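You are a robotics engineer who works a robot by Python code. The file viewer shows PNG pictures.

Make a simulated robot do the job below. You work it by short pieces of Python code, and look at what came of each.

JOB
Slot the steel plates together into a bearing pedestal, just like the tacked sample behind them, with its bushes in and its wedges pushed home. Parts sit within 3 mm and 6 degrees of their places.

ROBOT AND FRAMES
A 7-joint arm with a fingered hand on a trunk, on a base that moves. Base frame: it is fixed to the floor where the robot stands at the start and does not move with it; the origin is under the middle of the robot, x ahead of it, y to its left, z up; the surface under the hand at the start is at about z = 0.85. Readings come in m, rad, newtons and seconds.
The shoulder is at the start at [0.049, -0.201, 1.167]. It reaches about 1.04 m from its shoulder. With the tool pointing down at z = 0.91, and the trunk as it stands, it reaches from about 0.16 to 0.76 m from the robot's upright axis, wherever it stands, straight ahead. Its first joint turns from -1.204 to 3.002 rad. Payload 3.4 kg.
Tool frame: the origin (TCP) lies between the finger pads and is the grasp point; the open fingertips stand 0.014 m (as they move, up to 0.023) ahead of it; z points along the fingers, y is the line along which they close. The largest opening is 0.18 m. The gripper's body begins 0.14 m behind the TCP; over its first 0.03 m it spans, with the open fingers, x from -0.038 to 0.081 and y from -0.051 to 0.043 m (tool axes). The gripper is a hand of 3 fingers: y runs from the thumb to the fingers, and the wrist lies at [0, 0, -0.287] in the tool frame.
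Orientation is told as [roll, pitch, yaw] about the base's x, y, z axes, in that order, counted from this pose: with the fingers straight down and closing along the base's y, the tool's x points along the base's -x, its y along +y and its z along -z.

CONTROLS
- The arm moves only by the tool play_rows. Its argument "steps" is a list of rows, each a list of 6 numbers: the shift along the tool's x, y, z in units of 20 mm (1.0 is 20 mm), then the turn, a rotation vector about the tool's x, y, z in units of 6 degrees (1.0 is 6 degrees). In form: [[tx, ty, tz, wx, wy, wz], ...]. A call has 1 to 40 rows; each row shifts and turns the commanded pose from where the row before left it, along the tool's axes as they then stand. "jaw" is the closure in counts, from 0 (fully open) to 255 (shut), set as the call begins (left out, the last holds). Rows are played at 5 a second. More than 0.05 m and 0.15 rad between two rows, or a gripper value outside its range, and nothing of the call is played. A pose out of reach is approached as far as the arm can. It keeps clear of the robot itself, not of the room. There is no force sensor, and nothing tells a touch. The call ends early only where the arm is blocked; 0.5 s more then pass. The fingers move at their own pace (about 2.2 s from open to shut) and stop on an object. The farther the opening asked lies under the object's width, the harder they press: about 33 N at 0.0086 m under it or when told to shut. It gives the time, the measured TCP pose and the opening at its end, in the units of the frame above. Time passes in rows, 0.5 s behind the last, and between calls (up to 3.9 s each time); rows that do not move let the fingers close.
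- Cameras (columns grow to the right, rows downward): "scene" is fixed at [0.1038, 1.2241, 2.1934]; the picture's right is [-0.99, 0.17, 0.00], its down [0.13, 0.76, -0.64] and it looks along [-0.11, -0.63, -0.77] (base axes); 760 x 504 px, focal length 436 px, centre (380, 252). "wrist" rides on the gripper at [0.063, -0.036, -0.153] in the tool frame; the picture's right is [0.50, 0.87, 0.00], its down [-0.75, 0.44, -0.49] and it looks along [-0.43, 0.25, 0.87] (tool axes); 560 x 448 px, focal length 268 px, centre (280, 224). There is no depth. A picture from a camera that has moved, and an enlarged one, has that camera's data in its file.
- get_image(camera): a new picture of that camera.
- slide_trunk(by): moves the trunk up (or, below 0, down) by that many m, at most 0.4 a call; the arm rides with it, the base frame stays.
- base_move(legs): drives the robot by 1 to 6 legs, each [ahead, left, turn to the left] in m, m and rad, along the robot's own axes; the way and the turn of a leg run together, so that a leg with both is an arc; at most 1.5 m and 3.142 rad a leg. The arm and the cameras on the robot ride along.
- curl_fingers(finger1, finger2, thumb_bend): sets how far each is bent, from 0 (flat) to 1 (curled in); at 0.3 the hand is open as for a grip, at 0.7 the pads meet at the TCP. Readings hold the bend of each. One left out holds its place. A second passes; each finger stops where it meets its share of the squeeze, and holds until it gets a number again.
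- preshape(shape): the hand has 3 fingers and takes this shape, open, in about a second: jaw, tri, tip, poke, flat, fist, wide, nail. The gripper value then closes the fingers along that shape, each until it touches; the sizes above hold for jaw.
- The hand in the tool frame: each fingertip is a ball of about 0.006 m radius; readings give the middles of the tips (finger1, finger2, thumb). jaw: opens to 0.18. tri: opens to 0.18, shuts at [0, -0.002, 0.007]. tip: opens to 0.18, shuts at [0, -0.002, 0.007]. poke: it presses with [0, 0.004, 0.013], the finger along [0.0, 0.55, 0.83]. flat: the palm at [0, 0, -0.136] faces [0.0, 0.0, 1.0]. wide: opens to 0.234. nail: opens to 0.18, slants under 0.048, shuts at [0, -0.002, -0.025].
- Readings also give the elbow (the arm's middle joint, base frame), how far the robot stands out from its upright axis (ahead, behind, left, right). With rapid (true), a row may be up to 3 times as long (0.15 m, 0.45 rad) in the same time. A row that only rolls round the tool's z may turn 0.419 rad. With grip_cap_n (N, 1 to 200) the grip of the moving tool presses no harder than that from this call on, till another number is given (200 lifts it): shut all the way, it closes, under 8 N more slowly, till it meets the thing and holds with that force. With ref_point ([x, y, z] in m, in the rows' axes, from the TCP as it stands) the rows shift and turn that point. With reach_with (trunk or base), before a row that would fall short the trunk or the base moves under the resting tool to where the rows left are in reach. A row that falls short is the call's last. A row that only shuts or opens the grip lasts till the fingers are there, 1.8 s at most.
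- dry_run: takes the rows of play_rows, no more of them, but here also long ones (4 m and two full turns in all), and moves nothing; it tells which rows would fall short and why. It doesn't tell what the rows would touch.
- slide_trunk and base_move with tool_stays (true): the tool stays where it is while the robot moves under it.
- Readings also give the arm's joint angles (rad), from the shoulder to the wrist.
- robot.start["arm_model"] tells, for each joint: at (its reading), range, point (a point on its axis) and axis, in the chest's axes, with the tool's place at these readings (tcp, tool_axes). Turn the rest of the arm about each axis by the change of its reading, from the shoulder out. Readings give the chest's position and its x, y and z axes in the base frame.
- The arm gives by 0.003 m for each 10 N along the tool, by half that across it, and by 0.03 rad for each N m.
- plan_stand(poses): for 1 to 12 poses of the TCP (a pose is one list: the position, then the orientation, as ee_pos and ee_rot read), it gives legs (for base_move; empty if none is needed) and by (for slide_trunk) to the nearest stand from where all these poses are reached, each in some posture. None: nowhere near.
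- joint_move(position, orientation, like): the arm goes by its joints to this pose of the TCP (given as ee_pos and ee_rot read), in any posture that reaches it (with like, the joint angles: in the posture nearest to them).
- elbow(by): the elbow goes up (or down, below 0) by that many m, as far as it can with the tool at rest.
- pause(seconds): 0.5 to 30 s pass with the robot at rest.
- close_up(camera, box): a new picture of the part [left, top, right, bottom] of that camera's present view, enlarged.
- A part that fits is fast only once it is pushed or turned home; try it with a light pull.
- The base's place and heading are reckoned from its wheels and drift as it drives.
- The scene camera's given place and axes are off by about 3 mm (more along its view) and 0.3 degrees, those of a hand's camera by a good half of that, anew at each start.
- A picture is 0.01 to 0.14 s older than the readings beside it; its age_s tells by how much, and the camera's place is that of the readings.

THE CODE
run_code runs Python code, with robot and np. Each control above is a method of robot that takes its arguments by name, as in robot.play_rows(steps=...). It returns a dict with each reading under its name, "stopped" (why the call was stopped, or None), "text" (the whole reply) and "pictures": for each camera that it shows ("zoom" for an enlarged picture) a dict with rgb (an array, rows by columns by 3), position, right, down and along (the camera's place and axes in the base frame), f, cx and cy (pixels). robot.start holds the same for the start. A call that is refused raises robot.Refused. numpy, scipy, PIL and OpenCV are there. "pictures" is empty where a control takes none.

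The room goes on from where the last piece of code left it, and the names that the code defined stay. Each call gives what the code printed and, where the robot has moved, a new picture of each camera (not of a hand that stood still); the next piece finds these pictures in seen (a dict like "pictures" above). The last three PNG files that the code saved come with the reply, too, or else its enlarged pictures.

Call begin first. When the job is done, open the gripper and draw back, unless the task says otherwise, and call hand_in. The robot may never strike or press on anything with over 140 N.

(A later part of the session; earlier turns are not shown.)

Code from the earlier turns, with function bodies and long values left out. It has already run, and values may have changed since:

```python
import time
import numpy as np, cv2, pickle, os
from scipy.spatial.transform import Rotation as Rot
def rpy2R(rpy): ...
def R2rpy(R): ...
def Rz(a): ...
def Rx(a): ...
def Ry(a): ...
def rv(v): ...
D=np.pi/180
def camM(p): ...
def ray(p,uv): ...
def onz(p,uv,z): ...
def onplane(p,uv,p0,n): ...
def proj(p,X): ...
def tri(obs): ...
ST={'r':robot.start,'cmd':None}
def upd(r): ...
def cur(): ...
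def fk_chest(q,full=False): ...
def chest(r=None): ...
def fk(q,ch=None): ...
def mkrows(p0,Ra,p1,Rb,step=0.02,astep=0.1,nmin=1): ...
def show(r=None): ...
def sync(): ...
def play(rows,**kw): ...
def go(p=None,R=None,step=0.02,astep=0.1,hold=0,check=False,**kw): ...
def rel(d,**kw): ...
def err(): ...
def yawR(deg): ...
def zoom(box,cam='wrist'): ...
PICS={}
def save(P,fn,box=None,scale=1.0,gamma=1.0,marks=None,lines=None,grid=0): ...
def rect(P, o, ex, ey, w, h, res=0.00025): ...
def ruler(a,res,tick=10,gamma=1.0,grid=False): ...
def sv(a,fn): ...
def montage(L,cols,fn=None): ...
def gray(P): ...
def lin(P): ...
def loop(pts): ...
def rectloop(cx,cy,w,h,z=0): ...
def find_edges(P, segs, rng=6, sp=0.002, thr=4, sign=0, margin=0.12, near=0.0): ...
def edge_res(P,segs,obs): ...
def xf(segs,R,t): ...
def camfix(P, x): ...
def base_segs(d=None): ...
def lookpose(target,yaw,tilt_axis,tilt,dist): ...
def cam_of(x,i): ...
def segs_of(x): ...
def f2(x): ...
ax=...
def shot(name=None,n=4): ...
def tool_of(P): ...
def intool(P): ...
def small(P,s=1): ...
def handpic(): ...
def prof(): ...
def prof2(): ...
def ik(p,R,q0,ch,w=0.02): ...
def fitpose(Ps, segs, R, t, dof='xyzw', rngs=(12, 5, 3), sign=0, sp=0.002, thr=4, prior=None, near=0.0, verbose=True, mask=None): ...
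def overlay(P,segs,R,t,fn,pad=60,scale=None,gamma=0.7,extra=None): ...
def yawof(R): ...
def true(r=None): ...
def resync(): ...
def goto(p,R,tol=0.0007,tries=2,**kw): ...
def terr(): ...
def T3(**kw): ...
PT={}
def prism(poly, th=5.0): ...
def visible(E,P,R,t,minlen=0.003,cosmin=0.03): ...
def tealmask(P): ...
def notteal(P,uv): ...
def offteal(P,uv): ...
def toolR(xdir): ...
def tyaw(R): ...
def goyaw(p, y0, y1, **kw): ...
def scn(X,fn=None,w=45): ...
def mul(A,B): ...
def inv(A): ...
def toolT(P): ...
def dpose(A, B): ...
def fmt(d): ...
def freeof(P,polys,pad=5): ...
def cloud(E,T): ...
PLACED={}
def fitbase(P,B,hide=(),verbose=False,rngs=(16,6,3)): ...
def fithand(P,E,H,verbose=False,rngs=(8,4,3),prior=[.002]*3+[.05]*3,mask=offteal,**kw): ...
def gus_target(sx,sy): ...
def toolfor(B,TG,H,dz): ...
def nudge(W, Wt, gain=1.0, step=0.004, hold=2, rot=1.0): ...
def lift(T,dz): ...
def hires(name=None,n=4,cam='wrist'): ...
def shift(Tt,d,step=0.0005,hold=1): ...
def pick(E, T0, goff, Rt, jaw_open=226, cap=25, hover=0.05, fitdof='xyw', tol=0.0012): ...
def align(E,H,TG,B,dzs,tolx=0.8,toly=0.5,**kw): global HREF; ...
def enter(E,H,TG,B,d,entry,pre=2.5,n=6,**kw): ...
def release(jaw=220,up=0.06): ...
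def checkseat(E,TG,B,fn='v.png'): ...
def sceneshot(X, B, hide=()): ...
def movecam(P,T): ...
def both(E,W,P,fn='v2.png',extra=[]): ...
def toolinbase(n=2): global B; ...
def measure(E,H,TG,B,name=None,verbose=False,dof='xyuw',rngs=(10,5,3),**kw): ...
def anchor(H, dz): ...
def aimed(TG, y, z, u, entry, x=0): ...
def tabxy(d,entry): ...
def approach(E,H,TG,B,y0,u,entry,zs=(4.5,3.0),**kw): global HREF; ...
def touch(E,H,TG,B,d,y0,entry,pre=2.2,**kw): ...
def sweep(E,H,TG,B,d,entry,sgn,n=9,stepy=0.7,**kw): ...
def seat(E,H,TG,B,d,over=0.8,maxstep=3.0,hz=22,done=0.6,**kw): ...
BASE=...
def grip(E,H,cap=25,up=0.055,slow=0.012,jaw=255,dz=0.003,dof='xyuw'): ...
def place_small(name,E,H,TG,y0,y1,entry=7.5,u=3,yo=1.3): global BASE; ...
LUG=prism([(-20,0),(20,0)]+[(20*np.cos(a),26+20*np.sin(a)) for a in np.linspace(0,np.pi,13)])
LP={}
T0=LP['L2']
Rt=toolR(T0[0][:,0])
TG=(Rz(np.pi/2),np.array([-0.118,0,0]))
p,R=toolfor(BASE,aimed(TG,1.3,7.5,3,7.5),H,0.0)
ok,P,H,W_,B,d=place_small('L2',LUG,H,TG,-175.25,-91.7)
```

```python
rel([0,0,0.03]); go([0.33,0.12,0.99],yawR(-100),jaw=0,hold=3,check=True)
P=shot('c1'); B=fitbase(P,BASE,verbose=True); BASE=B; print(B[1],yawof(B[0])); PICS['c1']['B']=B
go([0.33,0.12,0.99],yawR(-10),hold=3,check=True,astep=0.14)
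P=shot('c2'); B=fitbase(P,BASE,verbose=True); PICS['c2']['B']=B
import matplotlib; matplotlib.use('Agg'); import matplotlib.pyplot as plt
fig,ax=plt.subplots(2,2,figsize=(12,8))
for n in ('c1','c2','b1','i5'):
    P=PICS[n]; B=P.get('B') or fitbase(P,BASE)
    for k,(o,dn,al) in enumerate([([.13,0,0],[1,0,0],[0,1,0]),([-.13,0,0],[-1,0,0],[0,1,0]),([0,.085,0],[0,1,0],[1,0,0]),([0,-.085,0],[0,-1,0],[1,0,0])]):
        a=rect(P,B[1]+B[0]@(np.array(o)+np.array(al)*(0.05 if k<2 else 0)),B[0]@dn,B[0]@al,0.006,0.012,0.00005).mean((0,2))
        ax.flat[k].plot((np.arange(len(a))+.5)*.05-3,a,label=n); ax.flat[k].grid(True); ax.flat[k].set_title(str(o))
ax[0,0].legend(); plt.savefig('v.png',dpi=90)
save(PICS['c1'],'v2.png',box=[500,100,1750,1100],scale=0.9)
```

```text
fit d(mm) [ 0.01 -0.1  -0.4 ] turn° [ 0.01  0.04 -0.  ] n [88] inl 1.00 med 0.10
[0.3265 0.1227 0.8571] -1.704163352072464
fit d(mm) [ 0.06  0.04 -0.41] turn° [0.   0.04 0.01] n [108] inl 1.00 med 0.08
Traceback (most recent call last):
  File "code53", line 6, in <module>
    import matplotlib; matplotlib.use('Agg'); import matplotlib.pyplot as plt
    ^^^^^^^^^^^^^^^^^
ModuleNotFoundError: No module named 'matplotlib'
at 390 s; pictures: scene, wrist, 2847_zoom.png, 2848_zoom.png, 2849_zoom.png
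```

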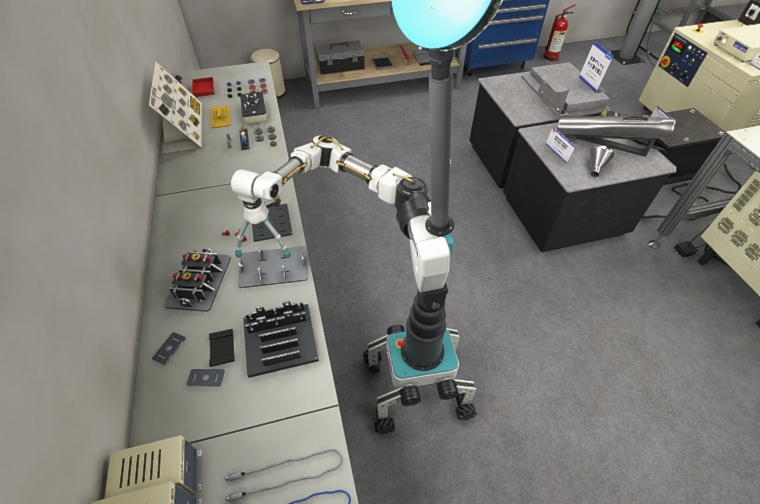

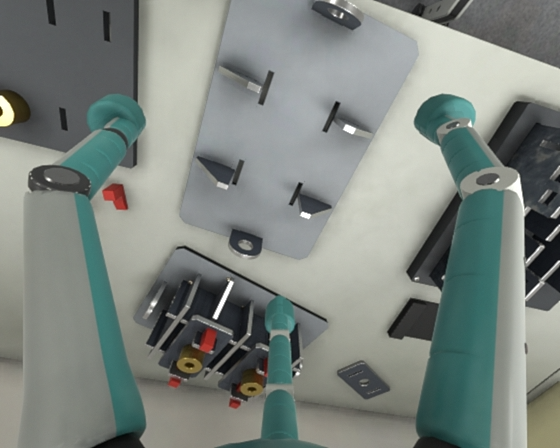

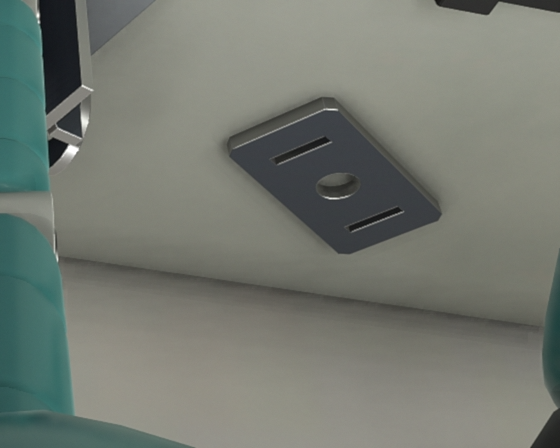

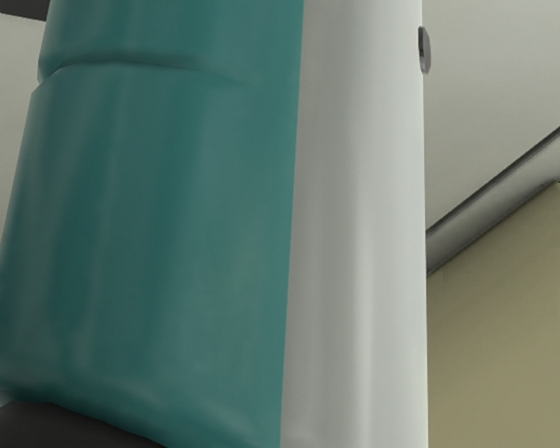

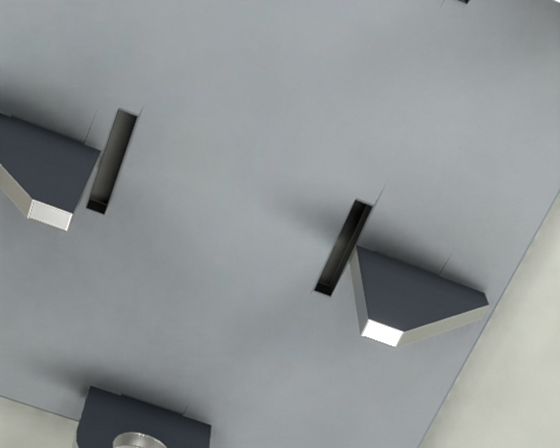

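```python
L=[]
for n in ('c1','c2','b1'):
    P=PICS[n]; B=P.get('B') or fitbase(P,BASE)
    for k,(o,dn,al) in enumerate([([.13,0,0],[1,0,0],[0,1,0]),([-.13,0,0],[-1,0,0],[0,1,0]),([0,.085,0],[0,1,0],[1,0,0]),([0,-.085,0],[0,-1,0],[1,0,0])]):
        a=rect(P,B[1]+B[0]@(np.array(o)+np.array(al)*(0.05 if k<2 else 0)),B[0]@dn,B[0]@al,0.006,0.002,0.00002)
        L.append(ruler(a,0.00002,1,grid=True))
montage(L,4,'v.png')
# sample (old frame): points from s1,s2,s3 crops (offset 500,100)
def TS(**kw): return tri([(PICS[k],(v[0]+500,v[1]+100)) for k,v in kw.items()])
b1=TS(s1=(396,769),s2=(649,625),s3=(578,1008)); b2=TS(s1=(749,851),s2=(615,943),s3=(637,720)); print(b1,b2,np.linalg.norm(b1[0]-b2[0]))
print('cross end',TS(s1=(287,460),s2=(919,445),s3=(374,1023)),TS(s1=(638,553),s2=(850,765),s3=(393,791)))
print('web end',TS(s1=(214,546),s2=(826,369),s3=(449,1069)),TS(s1=(979,737),s2=(711,1038),s3=(527,440)))
print('wedge head',TS(s1=(427,612),s2=(840,646),s3=(419,985)),TS(s1=(809,703),s2=(776,957),s3=(451,695)))
print('tab top',TS(s1=(422,636),s2=(797,636),s3=(455,985)))
```

```text
(array([0.5995, 0.0946, 0.942 ]), [1.32, 1.01, 1.04]) (array([0.623 , 0.1819, 0.9422]), [1.41, 1.0, 0.97]) 0.09050644540936198
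cross end (array([0.5313, 0.0715, 0.9159]), [0.92, 0.72, 0.79]) (array([0.5533, 0.1536, 0.916 ]), [1.08, 0.62, 0.73])
web end (array([0.5515, 0.0508, 0.9166]), [0.93, 0.61, 0.75]) (array([0.603 , 0.2437, 0.9169]), [1.73, 1.3, 1.12])
wedge head (array([0.5576, 0.1068, 0.9437]), [0.8, 0.8, 1.02]) (array([0.5807, 0.1932, 0.9442]), [1.34, 1.23, 1.01])
tab top (array([0.566 , 0.1039, 0.9398]), [1.09, 1.09, 0.99])
at 390 s; pictures: v.png
```

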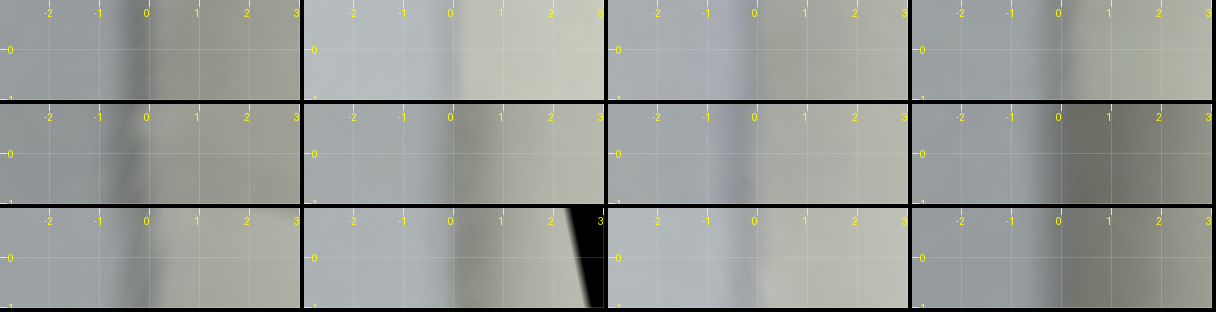

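```python
def webpoly(hT=58,tab=7.5,full=True):
    p=[(-100,0)]
    for c in(-45,45): p+=[(c-15,0),(c-15,-tab+2),(c-13.5,-tab),(c+13.5,-tab),(c+15,-tab+2),(c+15,0)]
    p+=[(100,0),(100,hT)]
    def notch(c): return [(c+3.85,hT),(c+2.85,hT-2),(c+2.85,hT-30),(c-2.85,hT-30),(c-2.85,hT-2),(c-3.85,hT)]
    def up(c): return [(c+14,hT),(c+14,hT+22),(c+12.7,hT+24),(c-12.7,hT+24),(c-14,hT+22),(c-14,hT)]
    return p+notch(85)+up(45)+notch(0)+up(-45)+notch(-85)+[(-100,hT)]
def webmodel(hT=58,tab=7.5):
    E=prism(webpoly(hT,tab))
    for c in(-45,45): E+=prism([(c-6.5,hT+5.5),(c-6.5,hT+15.5),(c+6.5,hT+15.5),(c+6.5,hT+5.5)])
    return E
WEB=webmodel(); WEBTOP=[e for e in WEB if min(e[0][2],e[1][2])>0.02]
WP={k:(Rz(184.75*D),PT[k]-[0,0,0.058]) for k in('WA','WB')}
T0=WP['WA']; Rt=toolR(T0[0][:,0]); print(tyaw(Rt))
go([0.32,0.30,1.02],Rt,jaw=226,check=True)
go(T0[1]+[0,0,0.11],Rt,hold=3); show()
P=shot('w1'); T=fitpose(P,visible(WEBTOP,P,*T0),*T0,'xyw',rngs=(14,6,3),mask=offteal)
T=fitpose(P,visible(WEBTOP,P,*T),*T,'xyzuvw',rngs=(4,3),mask=offteal,prior=[.002]*3+[.02]*3)
overlay(P,visible(WEB,P,*T),*T,'v.png',pad=40,scale=1.1)
```

```text
4.750000000000003
t 394.6 pos [0.3197 0.3617 0.9637] rpy° [0.17 0.11 4.93] w 0.0204 q [ 1.77  0.39 -1.45  1.8   1.69 -1.7  -0.25]  
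fit d(mm) [ 0.01 -0.46  0.  ] turn° [ 0.    0.   -0.05] n [419] inl 0.63 med 0.73
fit d(mm) [ 0.18 -0.2   1.69] turn° [0.1  0.09 0.06] n [426] inl 0.73 med 0.65
at 395 s; pictures: scene, wrist, v.png
```

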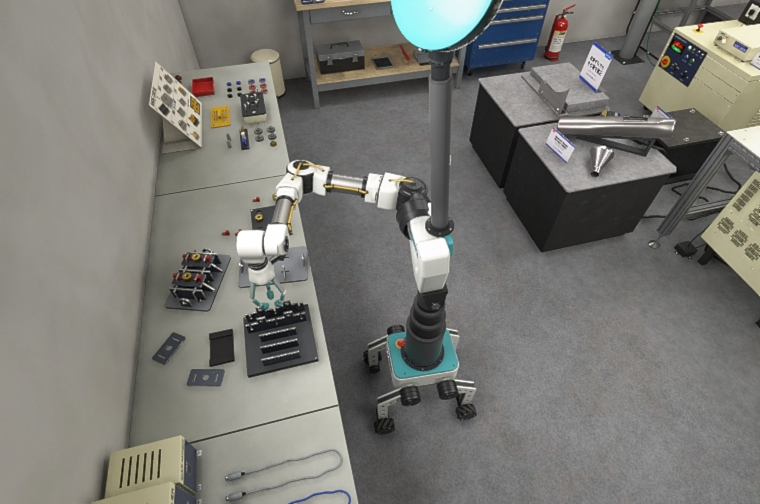

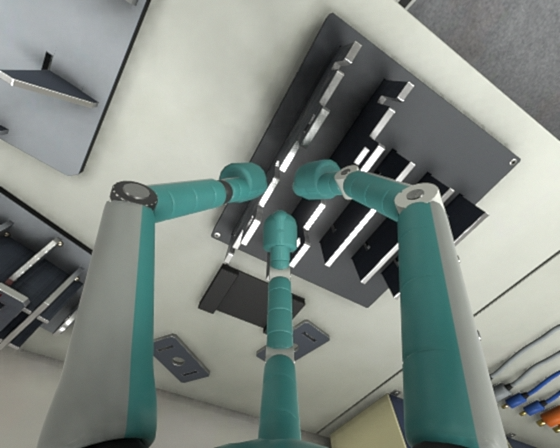

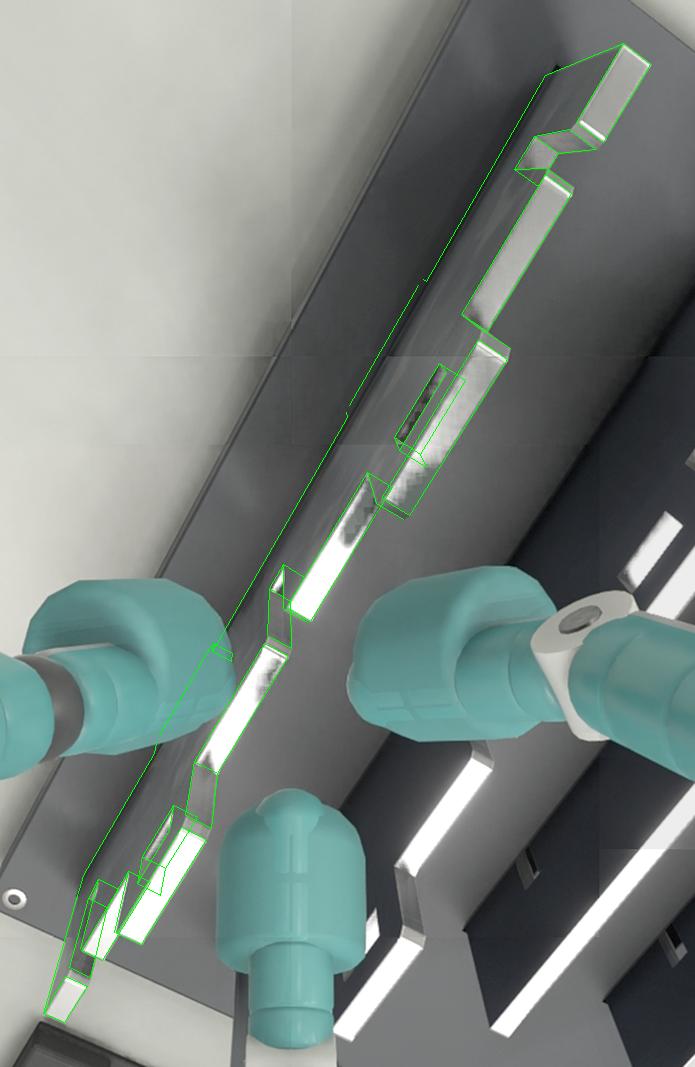

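```python
lib18 = r'''
class Part(list):
    def __init__(s,poly,holes=(),th=5.0,zmin=None):
        E=prism(poly,th)
        for h in holes: E+=prism(h,th)
        F=[]
        for a,b,n1,n2 in E:
            n=max(1,int(round(np.linalg.norm(b-a)/0.008)))
            for i in range(n): F.append((a+(b-a)*i/n,a+(b-a)*(i+1)/n,n1,n2))
        if zmin is not None: F=[e for e in F if min(e[0][2],e[1][2])>zmin]
        super().__init__(F); s.th=th/1000; s.poly=poly; s.holes=holes
        p=np.array(poly,float); s.lo=p.min(0)-2; sh=((p.max(0)+2-s.lo)*10).astype(int)
        m=np.zeros((sh[1],sh[0]),np.uint8); cv2.fillPoly(m,[np.round((p-s.lo)*10).astype(np.int32)],1)
        for h in holes: cv2.fillPoly(m,[np.round((np.array(h,float)-s.lo)*10).astype(np.int32)],0)
        s.m=cv2.erode(m,np.ones((3,3),np.uint8))
    def blocks(s,X,c):
        # X: points, c: camera, both in the part's frame
        X=np.atleast_2d(X); hid=np.zeros(len(X),bool); d=c-X
        for y in np.linspace(-s.th/2,s.th/2,7):
            t=(y-X[:,1])/np.where(abs(d[:,1])<1e-9,1e-9,d[:,1]); Y=X+t[:,None]*d
            ij=np.round((Y[:,[0,2]]*1000-s.lo)*10).astype(int)
            ok=(t>1e-3)&(t<1)&(ij[:,0]>=0)&(ij[:,1]>=0)&(ij[:,0]<s.m.shape[1])&(ij[:,1]<s.m.shape[0])
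            hid[ok]|=s.m[ij[ok,1],ij[ok,0]]>0
        return hid
OCC=[]
def visible(E,P,R,t,minlen=0.003,cosmin=0.03,occ=None):
    c=R.T@(np.array(P['position'])-t); out=[]
    for a,b,n1,n2 in E:
        v=c-(a+b)/2; v/=np.linalg.norm(v)
        if max(n1@v,n2@v)>cosmin and np.linalg.norm(b-a)>=minlen: out.append((a,b))
    if not out: return out
    X=np.array([[a+(b-a)*f for f in(.15,.5,.85)] for a,b in out]).reshape(-1,3); hid=np.zeros(len(X),bool)
    if isinstance(E,Part): hid|=E.blocks(X,c)
    for O,(Ro,to) in (occ or []): hid|=O.blocks((X@R.T+t-to)@Ro,Ro.T@(np.array(P['position'])-to))
    return [s for s,h in zip(out,hid.reshape(-1,3).any(1)) if not h]
'''
open('lib18.py','w').write(lib18); exec(lib18)
def mort(hT): return [[(c-6.5,hT+5.5),(c-6.5,hT+15.5),(c+6.5,hT+15.5),(c+6.5,hT+5.5)] for c in(-45,45)]
WEB=Part(webpoly(60),mort(60)); WEBTOP=Part(webpoly(60),mort(60),zmin=0.015)
GUS=Part([(-16,0),(26,0),(26,8),(-6,48),(-16,48)])
LUG=Part([(-20,0),(20,0)]+[(20*np.cos(a),26+20*np.sin(a)) for a in np.linspace(0,np.pi,13)])
for k in PLACED: PLACED[k]=(GUS if k[0]=='G' else LUG,PLACED[k][1])
T0=(Rz(yawof(T[0])*D),T[1]-[0,0,0.002])
H=pick(WEBTOP,T0,[0,-0.0025,0.029],toolR(T0[0][:,0]),hover=0.07,fitdof='xyzw')
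P=PICS['p2']; T=intool(P); H=fithand(P,WEBTOP,H,True); print(H[1]); overlay(T,visible(WEBTOP,T,*H),*H,'v.png',pad=30); scn(T0[1]+[0,0,0.04],'v3.png',45);
```

```text
fit d(mm) [-0.88  0.29  1.02] turn° [ 0.    0.   -0.01] n [378] inl 0.70 med 0.53
in tool, off by [-0.4  0.2  0.4]
fit d(mm) [-0.08  0.06  0.36] turn° [ 0.01  0.1  -0.08] n [371] inl 0.79 med 0.31
[-0.0005 -0.0022  0.0298]
at 398 s; pictures: scene, wrist, v.png, v3.png
```

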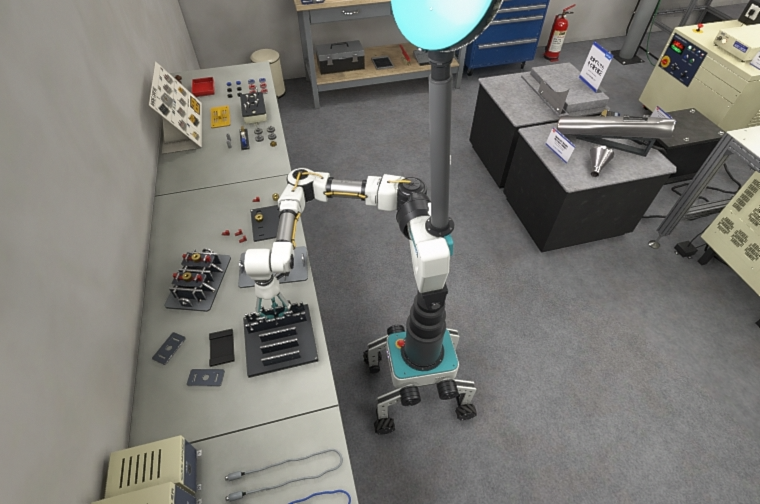

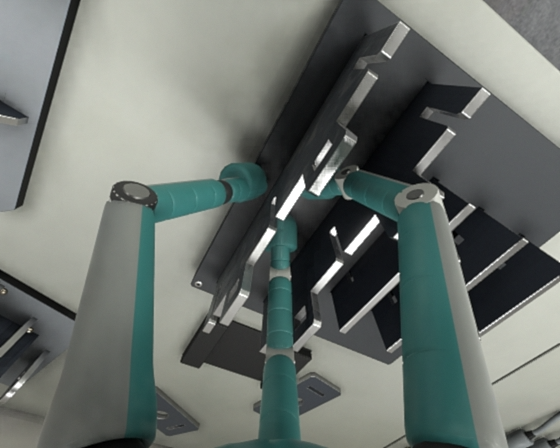

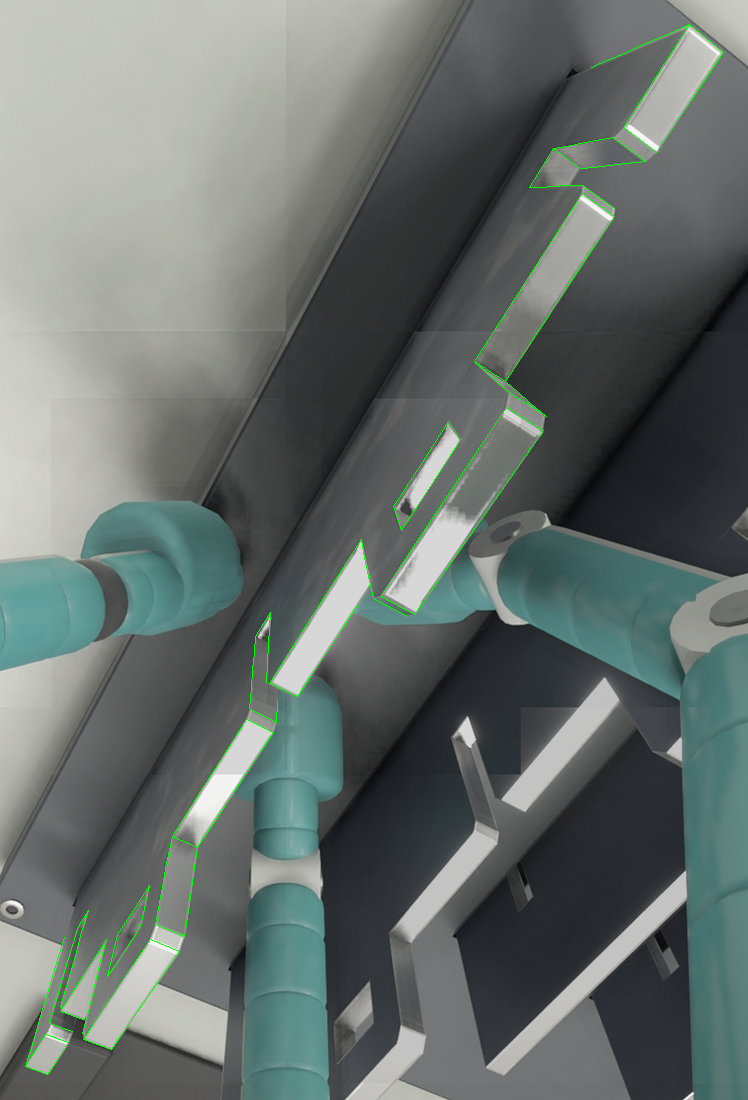

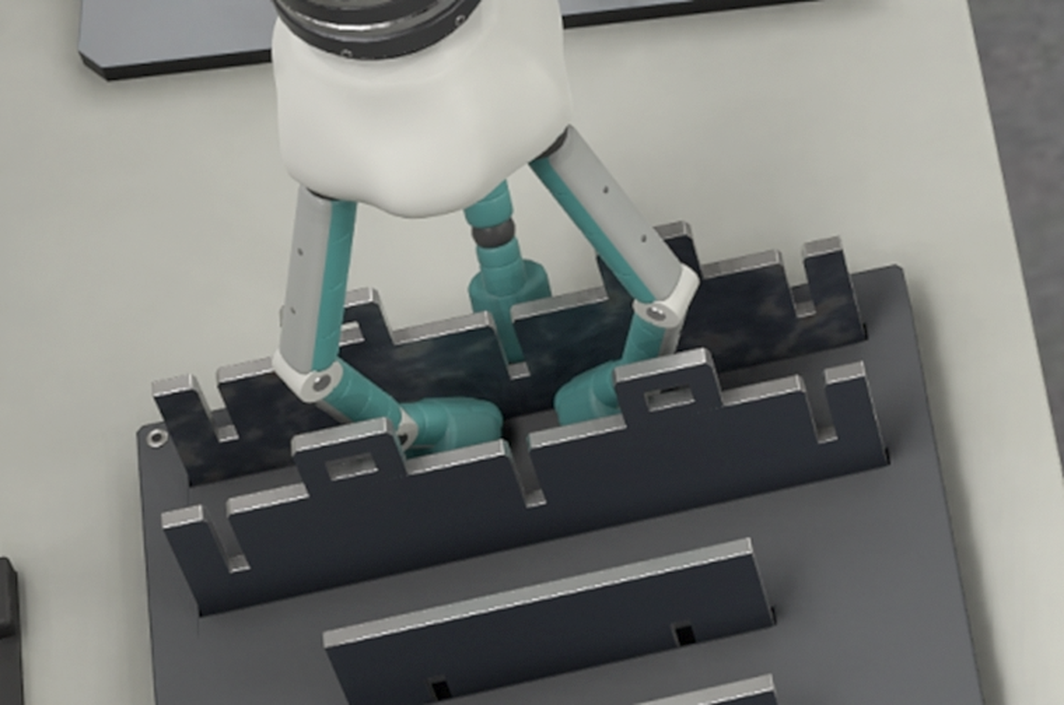

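```python
r=play([[0]*6]*5,jaw=249,grip_cap_n=33); print(r['fingertips'],r['grip_width'])
P=shot('p3'); h=fithand(P,WEBTOP,H,True,rngs=(14,6,3)); print(h[1])
rel([0,0,0.006],step=0.002,hold=2); print(ST['r']['fingertips'],terr())
P=shot('p3'); h=fithand(P,WEBTOP,h,True,rngs=(20,10,6,3)); print(h[1])
T=intool(P); overlay(T,visible(WEBTOP,T,*h),*h,'v.png',pad=30,scale=0.7)
```

```text
[[0.0054, 0.0041, 0.0058], [-0.0039, 0.0037, 0.0063], [-0.0003, -0.0083, 0.0068]] 0.007
fit d(mm) [ 0.39  0.01 -0.21] turn° [-0.55  0.   -0.01] n [374] inl 0.76 med 0.33
[-0.0001 -0.0022  0.0295]
[[0.005, 0.0032, 0.0071], [-0.0044, 0.003, 0.0056], [0.0001, -0.0081, 0.0067]] (array([-0. ,  0.8,  0.3]), array([-0.15, -0.3 , -0.23]))
fit d(mm) [-0.56  0.06  0.69] turn° [-1.96  1.31  0.03] n [372] inl 0.77 med 0.32
[-0.0007 -0.0021  0.0302]
at 402 s; pictures: scene, wrist, v.png
```

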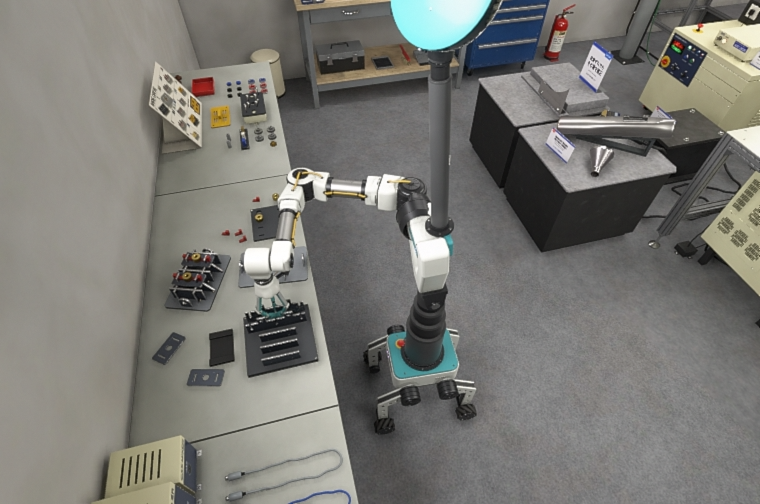

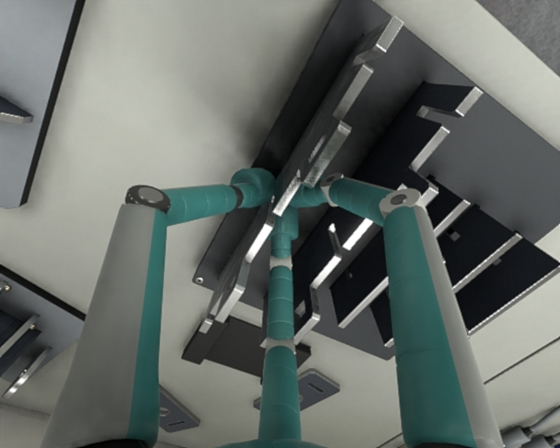

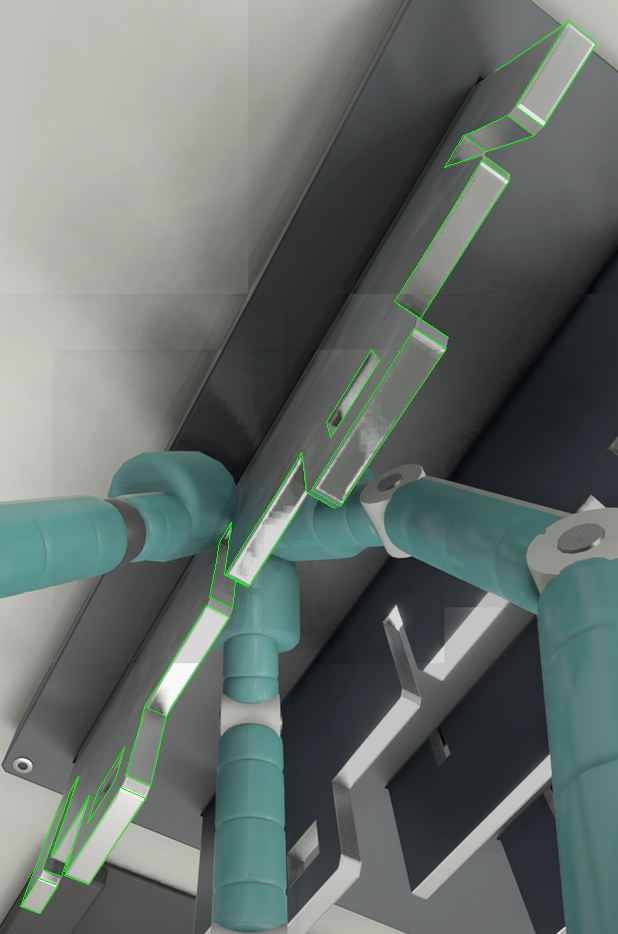

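```python
HREF=H
def inhand(E,h,rngs=(20,10,6,3)):
    P=shot('p3'); h=fithand(P,E,h,False,rngs=rngs)
    print('t',ST['r']['clock'],'in hand',np.round(h[1]*1000,2),np.round(Rot.from_matrix(HREF[0].T@h[0]).as_rotvec()/D,2),ST['r']['fingertips']); return h
play([[0]*6]*5,jaw=255,grip_cap_n=60); h=inhand(WEBTOP,h)
for i in range(2):
    upd(robot.pause(seconds=2)); h=inhand(WEBTOP,h)
rel([0,0,0.006],step=0.002,hold=2); h=inhand(WEBTOP,h)
upd(robot.pause(seconds=3)); h=inhand(WEBTOP,h)
T=intool(PICS['p3']); overlay(T,visible(WEBTOP,T,*h),*h,'v.png',pad=30,scale=0.7)
```

```text
t 402.8 in hand [-1.35  0.68 31.23] [-5.43  2.28 -0.01] [[0.0037, 0.0035, 0.0049], [-0.003, 0.0041, 0.0049], [-0.0002, -0.0073, 0.0062]]
t 404.8 in hand [-1.43  1.45 31.41] [-6.53  2.45 -0.17] [[0.0044, 0.0027, 0.005], [-0.0029, 0.0027, 0.0053], [-0.0001, -0.0074, 0.0059]]
t 406.8 in hand [-4.19 -1.08 34.93] [-4.08  3.51 -0.55] [[0.0044, 0.0027, 0.005], [-0.0029, 0.0027, 0.0053], [-0.0001, -0.0074, 0.0059]]
t 408.1 in hand [-4.01 -1.04 35.04] [-4.56  3.62 -0.58] [[0.0044, 0.0027, 0.005], [-0.0029, 0.0027, 0.0053], [-0.0001, -0.0074, 0.0059]]
t 411.1 in hand [-4.08 -0.98 34.68] [-4.73  3.76 -0.63] [[0.0044, 0.0027, 0.005], [-0.0029, 0.0027, 0.0053], [-0.0001, -0.0074, 0.0059]]
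at 411 s; pictures: scene, wrist, v.png
```

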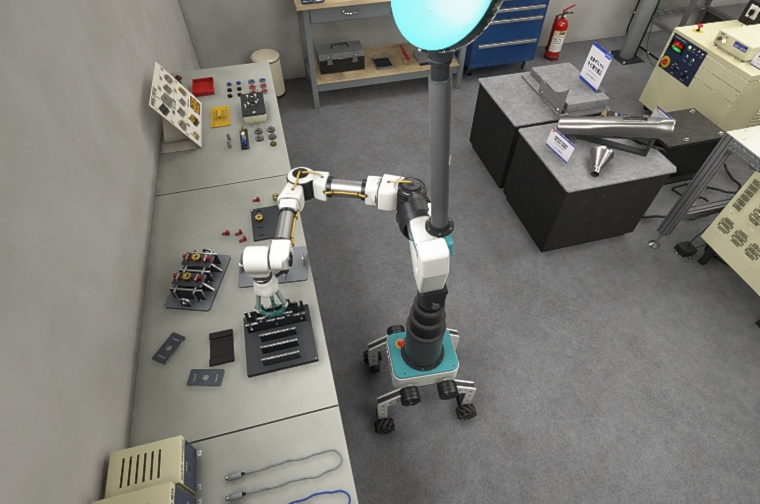

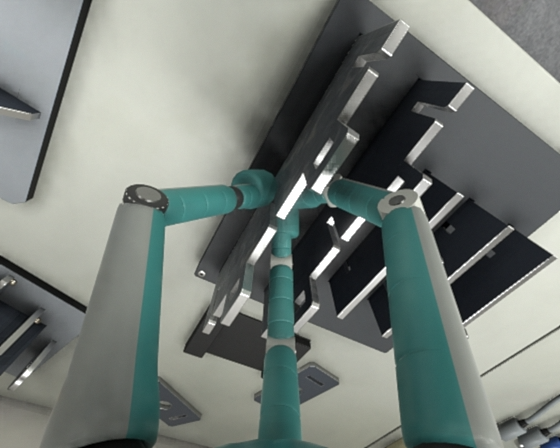

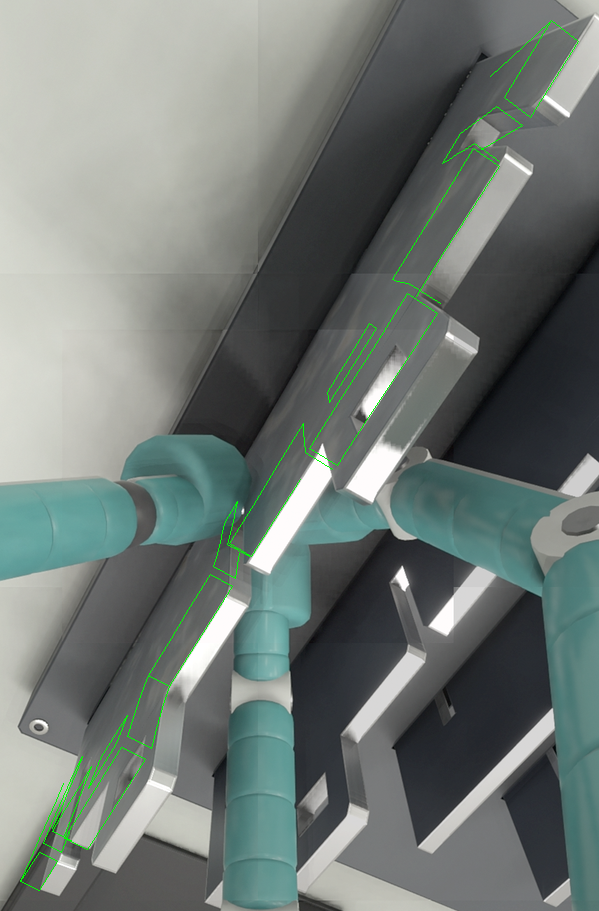

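```python
lib19 = r'''
def gradmaps(P,sig):
    k='G%g'%sig
    if k not in P:
        g=np.log(cv2.GaussianBlur(P['rgb'].astype(np.float32).mean(2),(0,0),sig)+30)
        gx=cv2.Sobel(g,cv2.CV_32F,1,0,ksize=3)/8*sig; gy=cv2.Sobel(g,cv2.CV_32F,0,1,ksize=3)/8*sig
        P[k]=(gx,gy)
    return P[k]
def score_many(P,segs,Rs,ts,sig,cap=0.06):
    gx,gy=gradmaps(P,sig); tealmask(P); Hh,Ww=gx.shape
    X=[];Dd=[]
    for a,b in segs:
        n=max(1,int(round(np.linalg.norm(b-a)/0.003)))
        for f in (np.arange(n)+.5)/n: X.append(a+(b-a)*f); Dd.append((b-a)/np.linalg.norm(b-a)*1e-3)
    X=np.array(X); Dd=np.array(Dd)
    Y=np.einsum('kij,nj->kni',Rs,X)+ts[:,None]; u=proj(P,Y); d=proj(P,Y+np.einsum('kij,nj->kni',Rs,Dd))-u
    ln=np.linalg.norm(d,axis=-1); d/=ln[...,None]+1e-9
    i=u[...,1].astype(int); j=u[...,0].astype(int); ok=(i>=0)&(j>=0)&(i<Hh)&(j<Ww); i=np.clip(i,0,Hh-1); j=np.clip(j,0,Ww-1)
    v=np.abs(gx[i,j]*d[...,1]-gy[i,j]*d[...,0])-np.abs(gx[i,j]*d[...,0]+gy[i,j]*d[...,1])
    v=np.clip(v,0,cap)/cap; v=np.where(P['m'][i,j]|~ok,0.3,v)
    return v.mean(1)
def search(P,E,T,sd,pivot,occ=None,N=3000,rounds=(4,3,2,1.5),seed=0,verbose=False):
    # sd: spreads (m, rad) in the part's axes; turns are about pivot (part frame)
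    rs=np.random.RandomState(seed); sd=np.array(sd,float); pivot=np.array(pivot,float); segs=visible(E,P,*T,occ=occ)
    def poses(x):
        Rr=Rot.from_rotvec(x[:,3:]).as_matrix(); return T[0]@Rr,(x[:,:3]+pivot-Rr@pivot)@T[0].T+T[1]
    x=rs.randn(N,6)*sd; x[0]=0
    for k,sig in enumerate(rounds):
        for rep in range(2):
            s=score_many(P,segs,*poses(x),sig)-0.004*((x/np.where(sd>0,sd,1))**2).sum(1); o=np.argsort(-s)[:60]; best=x[o]; bs=s[o]
            x=np.r_[best,best[rs.randint(0,60,N//2)]+rs.randn(N//2,6)*sd*0.3/(1.5**(2*k+rep))]
    R,t=poses(best[:1])
    if verbose: print('search',round(bs[0],3),np.round(best[0,:3]*1000,1),np.round(best[0,3:]/D,1))
    return R[0],t[0]
def gripfit(P,E,H,dof='xyzuvw',sd=(.001,.001,.001,3*D,2*D,1.5*D),verbose=False,occ=None):
    T=intool(P); piv=H[0].T@(np.array([0,-0.002,0.006])-H[1])
    sd=[s if k in dof else 0 for s,k in zip(sd,'xyzuvw')]
    h=search(T,E,H,sd,piv,verbose=verbose,occ=occ)
    return fitpose(T,visible(E,T,*h,occ=occ),*h,dof,rngs=(5,3),mask=offteal,prior=[.002,.002,.001,.05,.02,.05],verbose=verbose)
'''
open('lib19.py','w').write(lib19); exec(lib19)
def inhand(E,h,new=True):
    P=shot('p3') if new else PICS['p3']; h=gripfit(P,E,h,verbose=True)
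    print('t',ST['r']['clock'],'in hand',np.round(h[1]*1000,2),np.round(Rot.from_matrix(HREF[0].T@h[0]).as_rotvec()/D,2),ST['r']['fingertips']); return h
t=time.time(); h=inhand(WEBTOP,H,False); print(time.time()-t)
upd(robot.pause(seconds=3)); h=inhand(WEBTOP,h)
T=intool(PICS['p3']); overlay(T,visible(WEBTOP,T,*h),*h,'v.png',pad=30,scale=0.7)
```

```text
search 0.845 [ 0.5  0.7 -0.1] [ 1.1  0.6 -0.1]
fit d(mm) [-0.13 -0.04 -0.36] turn° [-0.04  0.12  0.04] n [367] inl 0.71 med 0.41
t 411.1 in hand [-0.34 -3.47 29.44] [ 1.06  0.68 -0.01] [[0.0044, 0.0027, 0.005], [-0.0029, 0.0027, 0.0053], [-0.0001, -0.0074, 0.0059]]
3.420797824859619
search 0.846 [ 0.  -0.1 -0.3] [-0.  -0.1 -0. ]
fit d(mm) [-0.08 -0.12 -0.33] turn° [0.03 0.09 0.04] n [367] inl 0.73 med 0.39
t 414.1 in hand [-0.37 -3.47 29.45] [ 1.07  0.68 -0.02] [[0.0044, 0.0027, 0.005], [-0.0029, 0.0027, 0.0053], [-0.0001, -0.0074, 0.0059]]
at 414 s; pictures: scene, wrist, v.png
```

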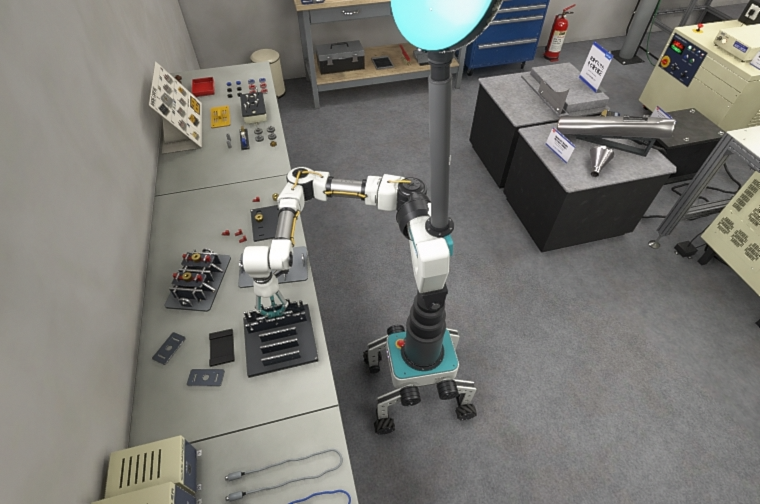

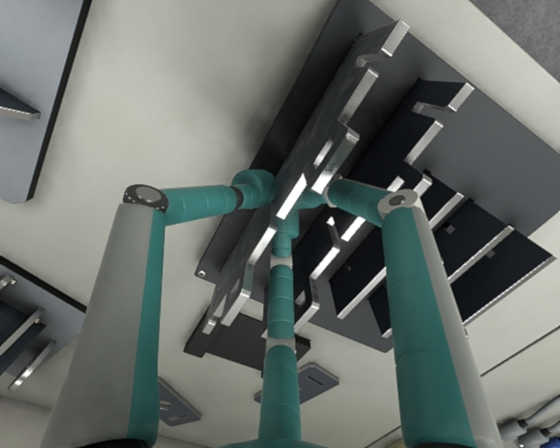

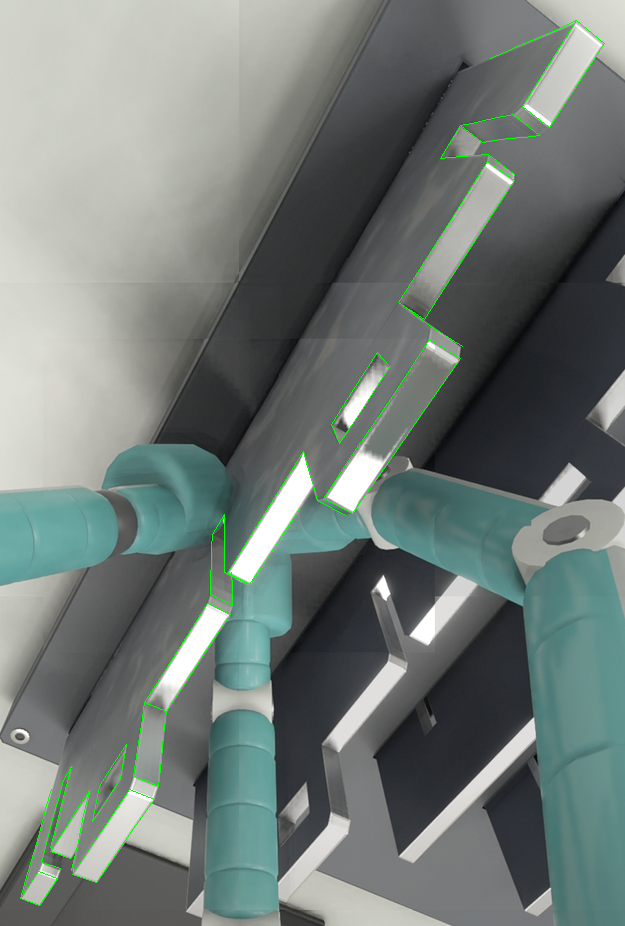

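```python
rel([0,0,0.012],step=0.003,hold=2); h=inhand(WEBTOP,h)
rel([0,0,0.06],step=0.008,hold=2); h=inhand(WEBTOP,h)
P=PICS['p3']; W_=mul(toolT(P),h)
T=intool(P); overlay(T,visible(WEB,T,*h),*h,'v.png',pad=30,scale=0.8)
z=scn(W_[1]+[0,0,0.03],None,45); lin(z)
zz=movecam(z,mul(BASE,ST['SB'])); Ws=search(zz,WEB,W_,[.003,.0001,.004,0,0,0],[0,0,0],verbose=True,rounds=(3,2,1.5,1))
sv(ruler(rect(zz,Ws[1]+Ws[0]@[0,-0.0025,0.035],Ws[0][:,0],-Ws[0][:,2],0.22,0.11,0.00015),0.00015,5,gamma=0.6,grid=True),'v2.png')
```

```text
search 0.859 [-0.1  0.3  0.1] [ 1.3  0.3 -0.1]
fit d(mm) [ 0.16 -0.2   0.12] turn° [ 0.15 -0.11  0.03] n [372] inl 0.72 med 0.40
t 415.5 in hand [-0.44 -4.56 29.45] [ 2.56  0.82 -0.07] [[0.0042, 0.003, 0.0059], [-0.0039, 0.0018, 0.0045], [0.0002, -0.009, 0.006]]
search 0.809 [ 0.2 -0.1 -0.4] [ 0.1 -0.1 -0. ]
fit d(mm) [-0.18 -0.05 -0.37] turn° [-0.01  0.11  0.04] n [362] inl 0.69 med 0.44
t 417.6 in hand [-0.42 -4.59 29.46] [ 2.61  0.83 -0.05] [[0.0042, 0.003, 0.0059], [-0.0039, 0.0018, 0.0045], [0.0002, -0.009, 0.006]]
search 0.79 [ 2.2 -0.  -2.9] [0. 0. 0.]
at 418 s; pictures: scene, wrist, v.png, v2.png
```

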